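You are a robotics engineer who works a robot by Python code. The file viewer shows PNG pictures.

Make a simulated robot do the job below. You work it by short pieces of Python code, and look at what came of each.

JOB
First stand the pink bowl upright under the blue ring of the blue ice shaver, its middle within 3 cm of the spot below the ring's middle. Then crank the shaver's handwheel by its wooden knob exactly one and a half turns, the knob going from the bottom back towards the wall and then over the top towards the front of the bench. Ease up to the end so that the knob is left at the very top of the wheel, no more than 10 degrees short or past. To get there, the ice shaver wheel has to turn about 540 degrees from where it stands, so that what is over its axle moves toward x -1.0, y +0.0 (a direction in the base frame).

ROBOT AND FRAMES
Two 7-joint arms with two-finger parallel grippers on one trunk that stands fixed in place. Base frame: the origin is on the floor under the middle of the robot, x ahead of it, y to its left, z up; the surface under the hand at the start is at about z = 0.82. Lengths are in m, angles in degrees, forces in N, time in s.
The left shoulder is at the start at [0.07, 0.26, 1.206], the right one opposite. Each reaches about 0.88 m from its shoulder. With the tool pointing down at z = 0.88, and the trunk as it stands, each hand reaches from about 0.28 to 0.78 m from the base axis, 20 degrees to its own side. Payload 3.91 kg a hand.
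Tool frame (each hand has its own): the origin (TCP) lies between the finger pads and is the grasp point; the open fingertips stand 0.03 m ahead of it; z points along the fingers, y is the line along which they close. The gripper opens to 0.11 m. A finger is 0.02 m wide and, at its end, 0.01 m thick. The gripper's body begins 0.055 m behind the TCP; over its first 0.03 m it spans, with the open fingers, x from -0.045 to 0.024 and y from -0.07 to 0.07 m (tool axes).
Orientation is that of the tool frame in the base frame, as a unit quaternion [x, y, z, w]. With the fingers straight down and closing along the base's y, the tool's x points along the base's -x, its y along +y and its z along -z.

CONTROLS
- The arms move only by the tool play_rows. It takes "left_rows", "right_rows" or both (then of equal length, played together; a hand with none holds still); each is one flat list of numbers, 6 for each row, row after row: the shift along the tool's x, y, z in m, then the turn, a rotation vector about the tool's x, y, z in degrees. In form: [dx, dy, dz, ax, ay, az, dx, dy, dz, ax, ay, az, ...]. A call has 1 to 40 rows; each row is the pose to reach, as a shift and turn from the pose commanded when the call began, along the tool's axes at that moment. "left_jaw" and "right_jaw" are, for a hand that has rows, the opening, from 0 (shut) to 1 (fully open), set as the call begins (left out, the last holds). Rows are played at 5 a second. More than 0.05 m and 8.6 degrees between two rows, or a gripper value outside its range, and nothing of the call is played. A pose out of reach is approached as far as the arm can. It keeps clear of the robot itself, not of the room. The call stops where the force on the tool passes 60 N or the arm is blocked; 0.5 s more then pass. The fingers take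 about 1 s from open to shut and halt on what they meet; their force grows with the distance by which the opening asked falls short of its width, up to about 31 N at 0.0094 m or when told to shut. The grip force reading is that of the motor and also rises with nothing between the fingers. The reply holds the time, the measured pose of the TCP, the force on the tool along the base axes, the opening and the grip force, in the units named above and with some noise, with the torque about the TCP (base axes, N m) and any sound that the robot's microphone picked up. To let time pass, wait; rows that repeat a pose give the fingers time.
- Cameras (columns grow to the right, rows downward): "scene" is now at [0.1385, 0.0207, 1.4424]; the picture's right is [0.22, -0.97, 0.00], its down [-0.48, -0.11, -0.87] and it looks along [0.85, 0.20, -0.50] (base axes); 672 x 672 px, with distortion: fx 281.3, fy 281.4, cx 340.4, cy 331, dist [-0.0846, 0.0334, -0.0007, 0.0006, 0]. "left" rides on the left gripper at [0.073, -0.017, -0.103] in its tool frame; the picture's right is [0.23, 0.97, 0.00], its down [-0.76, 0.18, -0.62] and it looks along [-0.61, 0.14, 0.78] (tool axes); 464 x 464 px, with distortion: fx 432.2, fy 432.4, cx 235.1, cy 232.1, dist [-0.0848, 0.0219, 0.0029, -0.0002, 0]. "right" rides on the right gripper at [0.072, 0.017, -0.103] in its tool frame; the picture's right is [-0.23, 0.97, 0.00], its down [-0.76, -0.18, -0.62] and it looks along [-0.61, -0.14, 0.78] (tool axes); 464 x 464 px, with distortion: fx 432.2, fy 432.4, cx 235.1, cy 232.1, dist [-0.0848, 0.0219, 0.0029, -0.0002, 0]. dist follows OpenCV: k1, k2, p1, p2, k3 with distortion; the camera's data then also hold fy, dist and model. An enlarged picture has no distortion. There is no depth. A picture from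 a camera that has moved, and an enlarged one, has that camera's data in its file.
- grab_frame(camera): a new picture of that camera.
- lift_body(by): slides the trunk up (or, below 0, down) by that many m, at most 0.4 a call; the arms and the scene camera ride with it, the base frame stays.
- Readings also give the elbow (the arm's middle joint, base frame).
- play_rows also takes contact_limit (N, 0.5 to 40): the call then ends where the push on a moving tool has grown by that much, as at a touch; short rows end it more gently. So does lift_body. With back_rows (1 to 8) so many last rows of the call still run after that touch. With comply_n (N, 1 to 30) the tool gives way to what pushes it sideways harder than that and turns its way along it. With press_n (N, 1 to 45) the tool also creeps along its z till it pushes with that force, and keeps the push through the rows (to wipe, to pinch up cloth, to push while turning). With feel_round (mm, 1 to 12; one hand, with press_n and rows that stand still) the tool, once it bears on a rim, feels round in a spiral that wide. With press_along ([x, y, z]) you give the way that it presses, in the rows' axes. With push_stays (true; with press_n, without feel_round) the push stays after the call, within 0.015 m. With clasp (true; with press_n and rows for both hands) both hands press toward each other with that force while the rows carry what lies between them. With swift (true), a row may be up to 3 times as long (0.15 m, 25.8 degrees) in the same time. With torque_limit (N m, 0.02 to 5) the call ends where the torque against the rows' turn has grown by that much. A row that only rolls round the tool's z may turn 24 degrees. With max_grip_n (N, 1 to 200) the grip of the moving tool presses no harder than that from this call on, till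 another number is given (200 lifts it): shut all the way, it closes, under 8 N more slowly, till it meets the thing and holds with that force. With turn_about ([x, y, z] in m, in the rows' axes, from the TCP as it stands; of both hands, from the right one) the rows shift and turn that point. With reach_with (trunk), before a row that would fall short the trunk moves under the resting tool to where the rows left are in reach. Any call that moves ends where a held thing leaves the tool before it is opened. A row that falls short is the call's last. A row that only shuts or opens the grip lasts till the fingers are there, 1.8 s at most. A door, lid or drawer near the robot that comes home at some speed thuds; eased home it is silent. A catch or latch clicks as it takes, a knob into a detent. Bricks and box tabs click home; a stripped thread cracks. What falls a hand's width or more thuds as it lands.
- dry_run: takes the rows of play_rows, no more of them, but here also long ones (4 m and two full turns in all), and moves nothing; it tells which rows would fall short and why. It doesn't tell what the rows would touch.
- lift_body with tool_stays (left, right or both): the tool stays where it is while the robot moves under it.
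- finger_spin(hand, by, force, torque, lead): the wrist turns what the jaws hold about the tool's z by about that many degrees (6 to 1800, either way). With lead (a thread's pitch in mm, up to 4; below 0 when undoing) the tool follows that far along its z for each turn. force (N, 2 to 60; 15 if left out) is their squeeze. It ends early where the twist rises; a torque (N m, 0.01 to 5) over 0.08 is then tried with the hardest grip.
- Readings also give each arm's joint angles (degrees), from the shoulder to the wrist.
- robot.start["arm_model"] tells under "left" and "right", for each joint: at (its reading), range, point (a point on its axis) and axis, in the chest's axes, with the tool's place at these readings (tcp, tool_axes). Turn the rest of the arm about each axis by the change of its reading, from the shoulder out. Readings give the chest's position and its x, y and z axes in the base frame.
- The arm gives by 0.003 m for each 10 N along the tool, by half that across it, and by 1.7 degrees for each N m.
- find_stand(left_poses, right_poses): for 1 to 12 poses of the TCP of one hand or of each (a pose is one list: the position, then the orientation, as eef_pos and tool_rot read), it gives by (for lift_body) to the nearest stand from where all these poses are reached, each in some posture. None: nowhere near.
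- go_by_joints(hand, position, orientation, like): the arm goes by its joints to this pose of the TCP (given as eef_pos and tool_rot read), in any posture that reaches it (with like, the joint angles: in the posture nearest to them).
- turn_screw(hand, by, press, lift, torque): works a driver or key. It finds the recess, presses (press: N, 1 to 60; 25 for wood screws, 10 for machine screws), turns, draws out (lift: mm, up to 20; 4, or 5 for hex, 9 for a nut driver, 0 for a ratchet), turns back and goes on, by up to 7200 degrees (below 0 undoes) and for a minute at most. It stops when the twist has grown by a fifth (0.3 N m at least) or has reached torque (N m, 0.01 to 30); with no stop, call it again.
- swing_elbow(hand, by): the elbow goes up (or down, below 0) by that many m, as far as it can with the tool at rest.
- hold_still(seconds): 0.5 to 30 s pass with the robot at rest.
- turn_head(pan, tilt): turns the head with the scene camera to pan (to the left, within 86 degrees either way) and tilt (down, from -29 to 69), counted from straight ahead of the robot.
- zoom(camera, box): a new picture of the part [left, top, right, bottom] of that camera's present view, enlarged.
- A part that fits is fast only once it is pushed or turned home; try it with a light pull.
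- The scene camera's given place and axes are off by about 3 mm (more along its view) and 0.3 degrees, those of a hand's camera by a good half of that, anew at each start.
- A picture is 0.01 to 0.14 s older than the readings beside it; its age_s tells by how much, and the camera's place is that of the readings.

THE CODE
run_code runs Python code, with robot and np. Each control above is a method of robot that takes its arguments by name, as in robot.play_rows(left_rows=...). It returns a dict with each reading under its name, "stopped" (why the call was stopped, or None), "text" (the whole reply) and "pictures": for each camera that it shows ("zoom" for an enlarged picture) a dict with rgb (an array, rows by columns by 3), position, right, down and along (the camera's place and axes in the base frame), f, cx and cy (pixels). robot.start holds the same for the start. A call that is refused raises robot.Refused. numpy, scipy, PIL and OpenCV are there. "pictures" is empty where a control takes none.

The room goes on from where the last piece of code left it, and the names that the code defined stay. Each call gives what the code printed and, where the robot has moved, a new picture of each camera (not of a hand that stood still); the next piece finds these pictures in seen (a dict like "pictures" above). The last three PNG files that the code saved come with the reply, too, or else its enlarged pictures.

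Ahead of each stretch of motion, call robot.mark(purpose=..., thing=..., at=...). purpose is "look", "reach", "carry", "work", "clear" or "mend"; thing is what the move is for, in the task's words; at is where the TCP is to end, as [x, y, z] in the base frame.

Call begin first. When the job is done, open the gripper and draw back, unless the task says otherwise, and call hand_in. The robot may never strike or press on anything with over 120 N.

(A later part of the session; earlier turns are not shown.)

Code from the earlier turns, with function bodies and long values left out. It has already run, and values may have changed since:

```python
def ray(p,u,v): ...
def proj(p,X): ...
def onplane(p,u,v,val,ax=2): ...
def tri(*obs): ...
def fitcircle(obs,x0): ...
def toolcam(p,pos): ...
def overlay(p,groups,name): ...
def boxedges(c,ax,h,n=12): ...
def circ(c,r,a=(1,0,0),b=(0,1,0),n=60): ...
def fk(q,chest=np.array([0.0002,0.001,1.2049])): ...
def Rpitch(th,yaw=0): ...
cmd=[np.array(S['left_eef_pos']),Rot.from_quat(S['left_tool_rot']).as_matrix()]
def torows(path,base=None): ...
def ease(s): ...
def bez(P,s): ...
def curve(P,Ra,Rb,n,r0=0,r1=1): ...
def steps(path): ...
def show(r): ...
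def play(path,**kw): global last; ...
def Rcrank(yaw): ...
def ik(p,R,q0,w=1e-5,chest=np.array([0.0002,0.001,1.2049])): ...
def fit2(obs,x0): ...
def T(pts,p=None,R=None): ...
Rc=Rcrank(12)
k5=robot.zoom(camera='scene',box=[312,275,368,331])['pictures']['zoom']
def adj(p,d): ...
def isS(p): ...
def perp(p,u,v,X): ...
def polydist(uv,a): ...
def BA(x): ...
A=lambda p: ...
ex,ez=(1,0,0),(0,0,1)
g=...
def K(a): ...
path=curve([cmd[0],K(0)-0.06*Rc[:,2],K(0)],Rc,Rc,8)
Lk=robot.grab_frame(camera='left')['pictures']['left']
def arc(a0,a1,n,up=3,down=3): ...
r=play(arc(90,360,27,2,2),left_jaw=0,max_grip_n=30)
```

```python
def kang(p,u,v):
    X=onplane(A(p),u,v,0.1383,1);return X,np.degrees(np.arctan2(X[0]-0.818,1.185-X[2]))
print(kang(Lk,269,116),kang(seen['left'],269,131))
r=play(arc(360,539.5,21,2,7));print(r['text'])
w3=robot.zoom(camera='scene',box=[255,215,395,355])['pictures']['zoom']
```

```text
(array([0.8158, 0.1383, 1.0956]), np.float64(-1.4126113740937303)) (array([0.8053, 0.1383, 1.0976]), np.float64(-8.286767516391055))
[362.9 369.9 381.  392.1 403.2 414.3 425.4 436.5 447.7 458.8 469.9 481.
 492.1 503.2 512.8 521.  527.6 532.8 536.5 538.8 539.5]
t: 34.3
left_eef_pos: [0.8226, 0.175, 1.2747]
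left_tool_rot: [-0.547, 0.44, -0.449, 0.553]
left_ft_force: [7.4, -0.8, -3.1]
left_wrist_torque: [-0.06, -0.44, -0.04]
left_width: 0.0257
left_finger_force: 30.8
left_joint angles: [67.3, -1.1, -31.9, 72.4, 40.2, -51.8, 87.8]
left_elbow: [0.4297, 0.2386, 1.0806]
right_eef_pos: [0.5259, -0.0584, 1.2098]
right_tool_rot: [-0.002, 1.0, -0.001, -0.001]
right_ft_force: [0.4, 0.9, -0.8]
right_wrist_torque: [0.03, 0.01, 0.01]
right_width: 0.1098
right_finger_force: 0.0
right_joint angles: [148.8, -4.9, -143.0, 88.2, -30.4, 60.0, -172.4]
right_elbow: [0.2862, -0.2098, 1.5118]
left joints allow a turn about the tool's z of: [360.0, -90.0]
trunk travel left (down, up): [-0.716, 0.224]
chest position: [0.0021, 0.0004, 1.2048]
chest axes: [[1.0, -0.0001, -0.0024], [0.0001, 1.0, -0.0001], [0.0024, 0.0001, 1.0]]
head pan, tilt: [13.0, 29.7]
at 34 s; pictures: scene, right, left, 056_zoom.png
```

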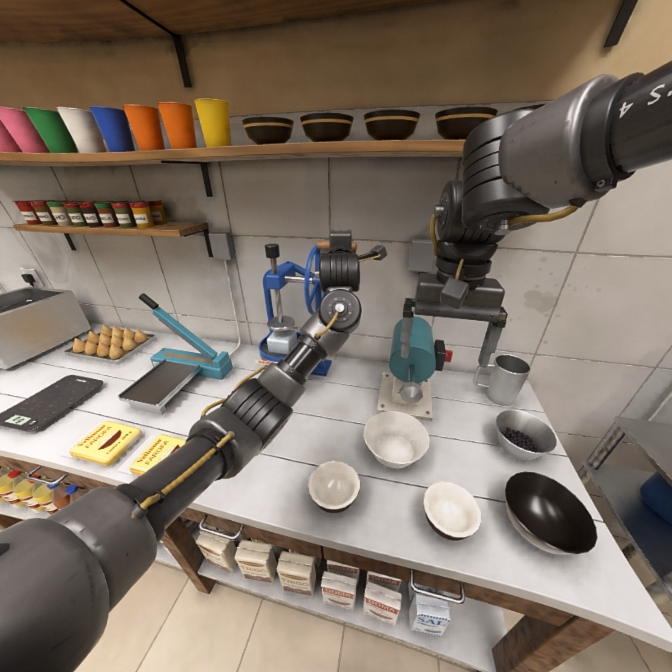

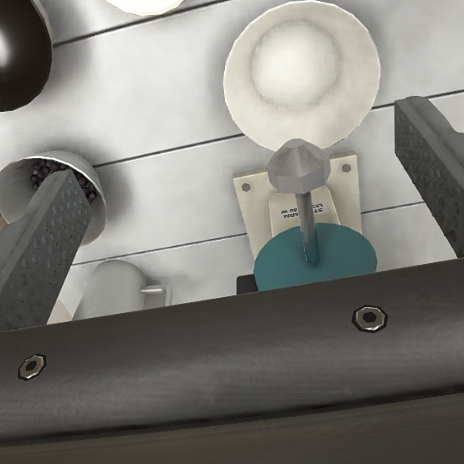

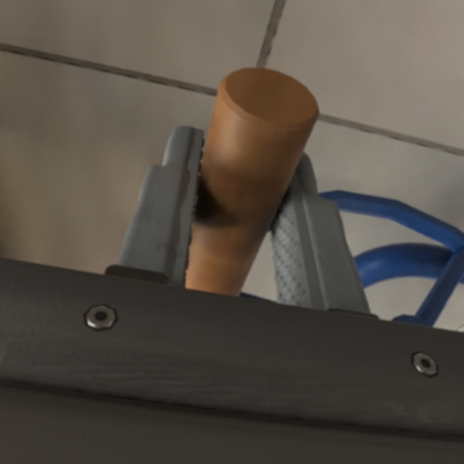

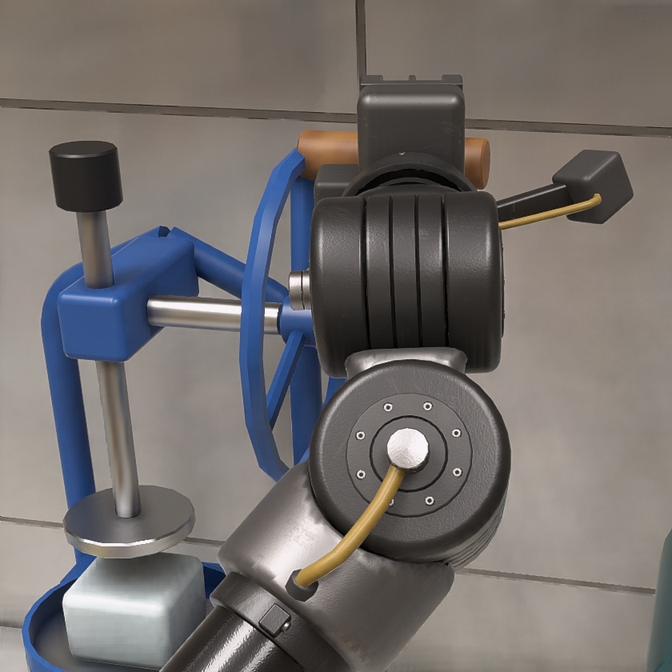

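```python
print(kang(seen['left'],269,96))
print(tri((A(seen['left']),269,96),(A(w3),485,164)))
print(tri((A(seen['left']),269,96),(A(w3),485,164))[0]-tri((A(Lk),269,116),(A(k5),506,481))[0])
```

```text
(array([0.8279, 0.1383, 1.2739]), np.float64(173.6461253762966))
(array([0.8285, 0.1386, 1.2738]), [0.0, 0.0])
[0.0132 0.0008 0.1781]
at 34 s; pictures: none, as the robot has not moved
```

```python
p0=cmd[0].copy()
r=play([(p0+np.array([-0.0105,0,-0.0005])*s,Rc) for s in(0.25,0.55,0.8,0.95,1)]);show(r)
w4=robot.zoom(camera='scene',box=[295,215,395,315])['pictures']['zoom']
```

```text
stopped None
t 35.6
left_eef_pos [0.8104, 0.1753, 1.2744]
left_tool_rot [-0.548, 0.44, -0.448, 0.553]
left_ft_force [5.8, 1.9, 1.3]
left_wrist_torque [0.02, -0.3, 0.02]
left_width 0.0259
left_finger_force 30.9
left_joint angles [66.6, -0.6, -32.9, 75.1, 42.6, -53.4, 86.0]
left_elbow [0.4255, 0.239, 1.0812]
left joints allow a turn about the tool's z of [360.0, -90.0]
chest position [0.0016, -0.0003, 1.2049]
at 36 s; pictures: scene, left, 059_zoom.png
```

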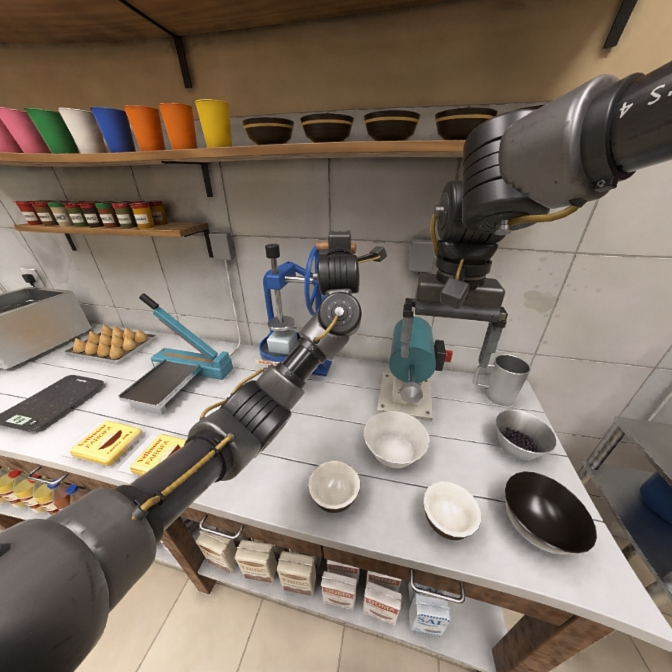

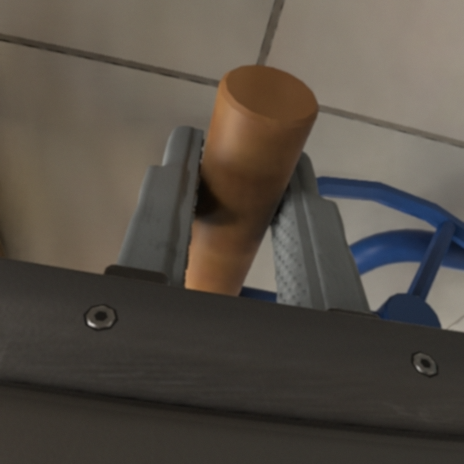

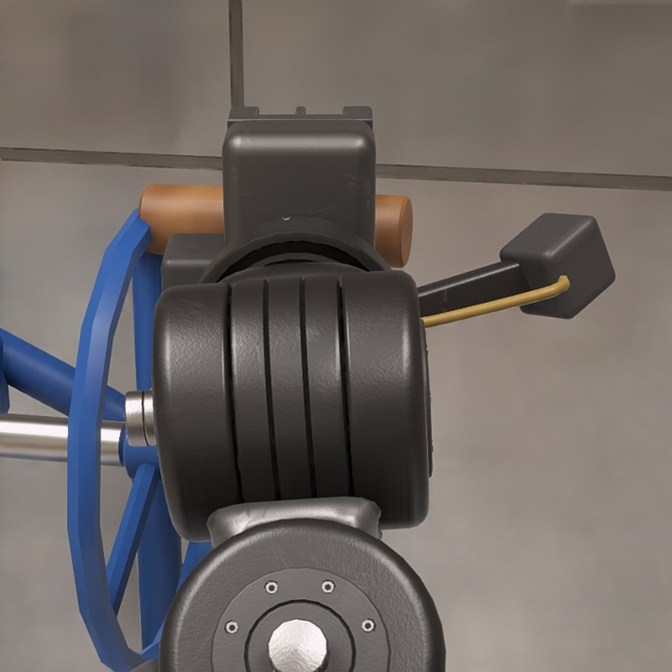

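```python
X,a=kang(seen['left'],268,93);print(X,a%360)
if abs(a%360-180)<4:
    p0=cmd[0].copy();Pe=np.array([0.65,0.18,1.26])
    path=curve([p0,p0+[-0.09,0,0],Pe],Rc,Rc,9)
    d=robot.dry_run(left_rows=torows(path))['text'];print(d)
    robot.mark(purpose='clear',thing='wooden knob of the handwheel',at=[float(v) for v in Pe])
    r=play([(p0,Rc)],left_jaw=0.75,max_grip_n=200);print(r['left_width'],r['left_ft_force'],r['stopped'])
    if r['left_width']>0.05 and 'every row' in d:
        r=play(path,left_jaw=1);print(r['text'])
    w5=robot.zoom(camera='scene',box=[225,220,405,400])['pictures']['zoom']
```

```text
[0.8163 0.1383 1.278 ] 181.02757230345588
every row is in reach
0.0826 [-0.6, -0.3, 0.7] None
t: 39.3
left_eef_pos: [0.6499, 0.1791, 1.2585]
left_tool_rot: [-0.549, 0.445, -0.445, 0.55]
left_ft_force: [-0.1, 0.3, 0.4]
left_wrist_torque: [0.01, 0.03, -0.03]
left_width: 0.1099
left_finger_force: 0.0
left_joint angles: [53.9, -19.3, -20.1, 113.5, 82.4, -50.8, 16.6]
left_elbow: [0.3746, 0.1264, 1.0193]
right_eef_pos: [0.5235, -0.0589, 1.2105]
right_tool_rot: [-0.001, 1.0, -0.001, 0.0]
right_ft_force: [-0.5, 0.5, 0.3]
right_wrist_torque: [-0.01, -0.04, 0.0]
right_width: 0.1098
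right_finger_force: 0.0
right_joint angles: [148.8, -4.9, -143.1, 88.2, -30.5, 60.1, -172.4]
right_elbow: [0.2862, -0.2098, 1.5118]
left joints allow a turn about the tool's z of: [190.0, 0.0]
trunk travel left (down, up): [-0.715, 0.225]
chest position: [0.0012, -0.0001, 1.2042]
chest axes: [[1.0, 0.0001, -0.0002], [-0.0001, 1.0, -0.0003], [0.0002, 0.0003, 1.0]]
head pan, tilt: [13.0, 29.7]
at 39 s; pictures: scene, left, 064_zoom.png
```

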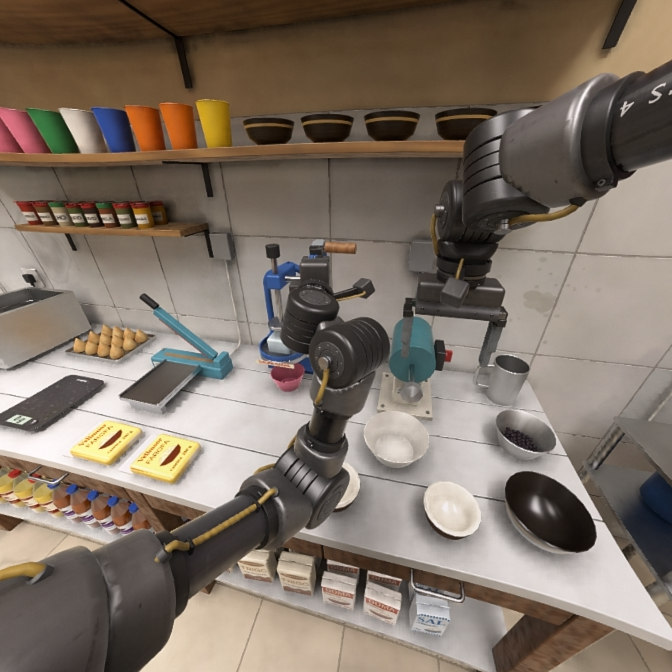

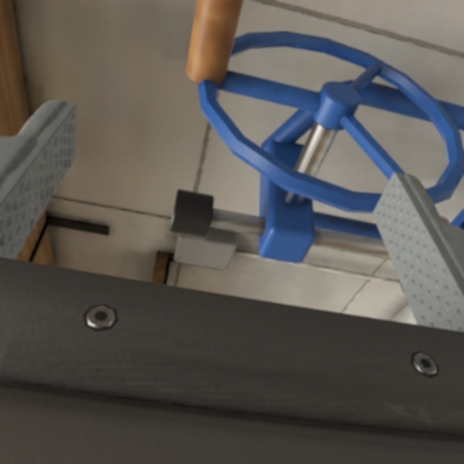

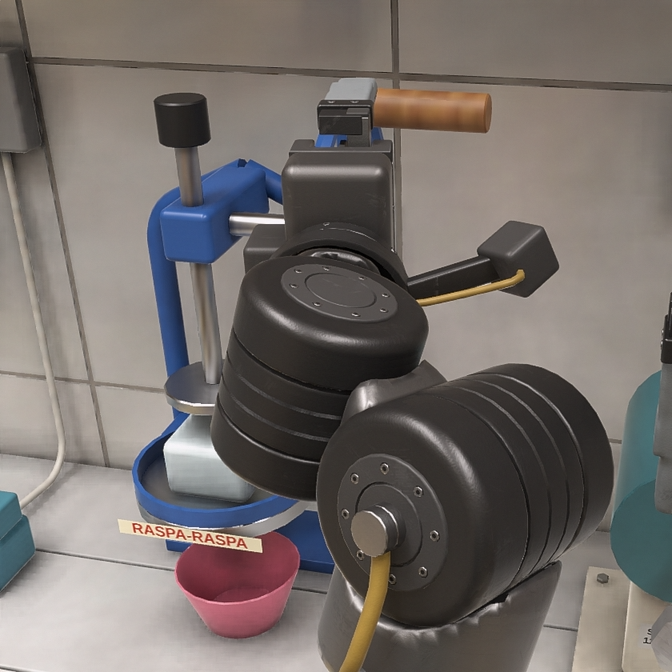

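```python
Lf=robot.grab_frame(camera='left')['pictures']['left']
a_,b_=onplane(A(Lf),228,82,0.239,1),onplane(A(Lf),315,102,0.239,1);print(a_,b_,'spoke lean',np.degrees(np.arctan2(a_[0]-b_[0],a_[2]-b_[2])),'hub',onplane(A(Lf),341,94,0.2265,1))
gs=[(np.array([[0.818+s*np.sin(np.radians(d)),0.239,1.185+s*np.cos(np.radians(d))] for s in np.linspace(0,0.09,20)]),c) for d,c in((0,'lime'),(10,'red'),(-10,'red'))]
overlay(A(Lf),gs,'o1.png')
zf=robot.zoom(camera='scene',box=[235,320,335,420])['pictures']['zoom']
overlay(A(zf),[(circ([0.7963,0.3493,0.8766],0.0544),'lime'),(circ([0.7963,0.3493,0.9857],0.0745),'yellow')],'o2.png')
```

```text
[0.8162 0.239  1.2586] [0.8162 0.239  1.1988] spoke lean -0.005694102165466028 hub [0.8123 0.2265 1.1858]
at 39 s; pictures: o1.png, o2.png
```

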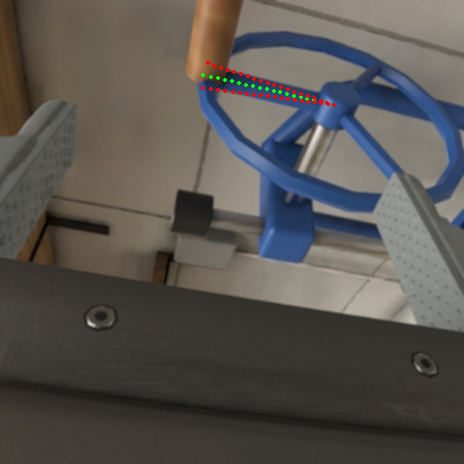

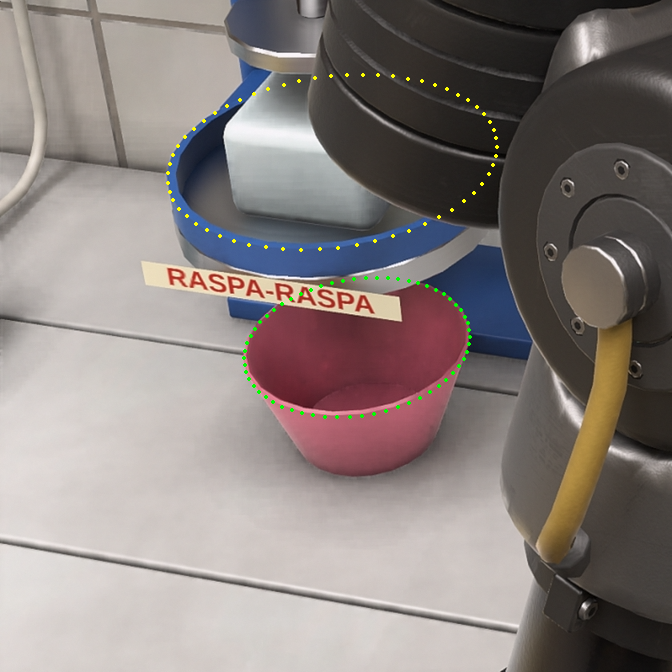

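Request:
hand_in()

```text
Handed in.
```

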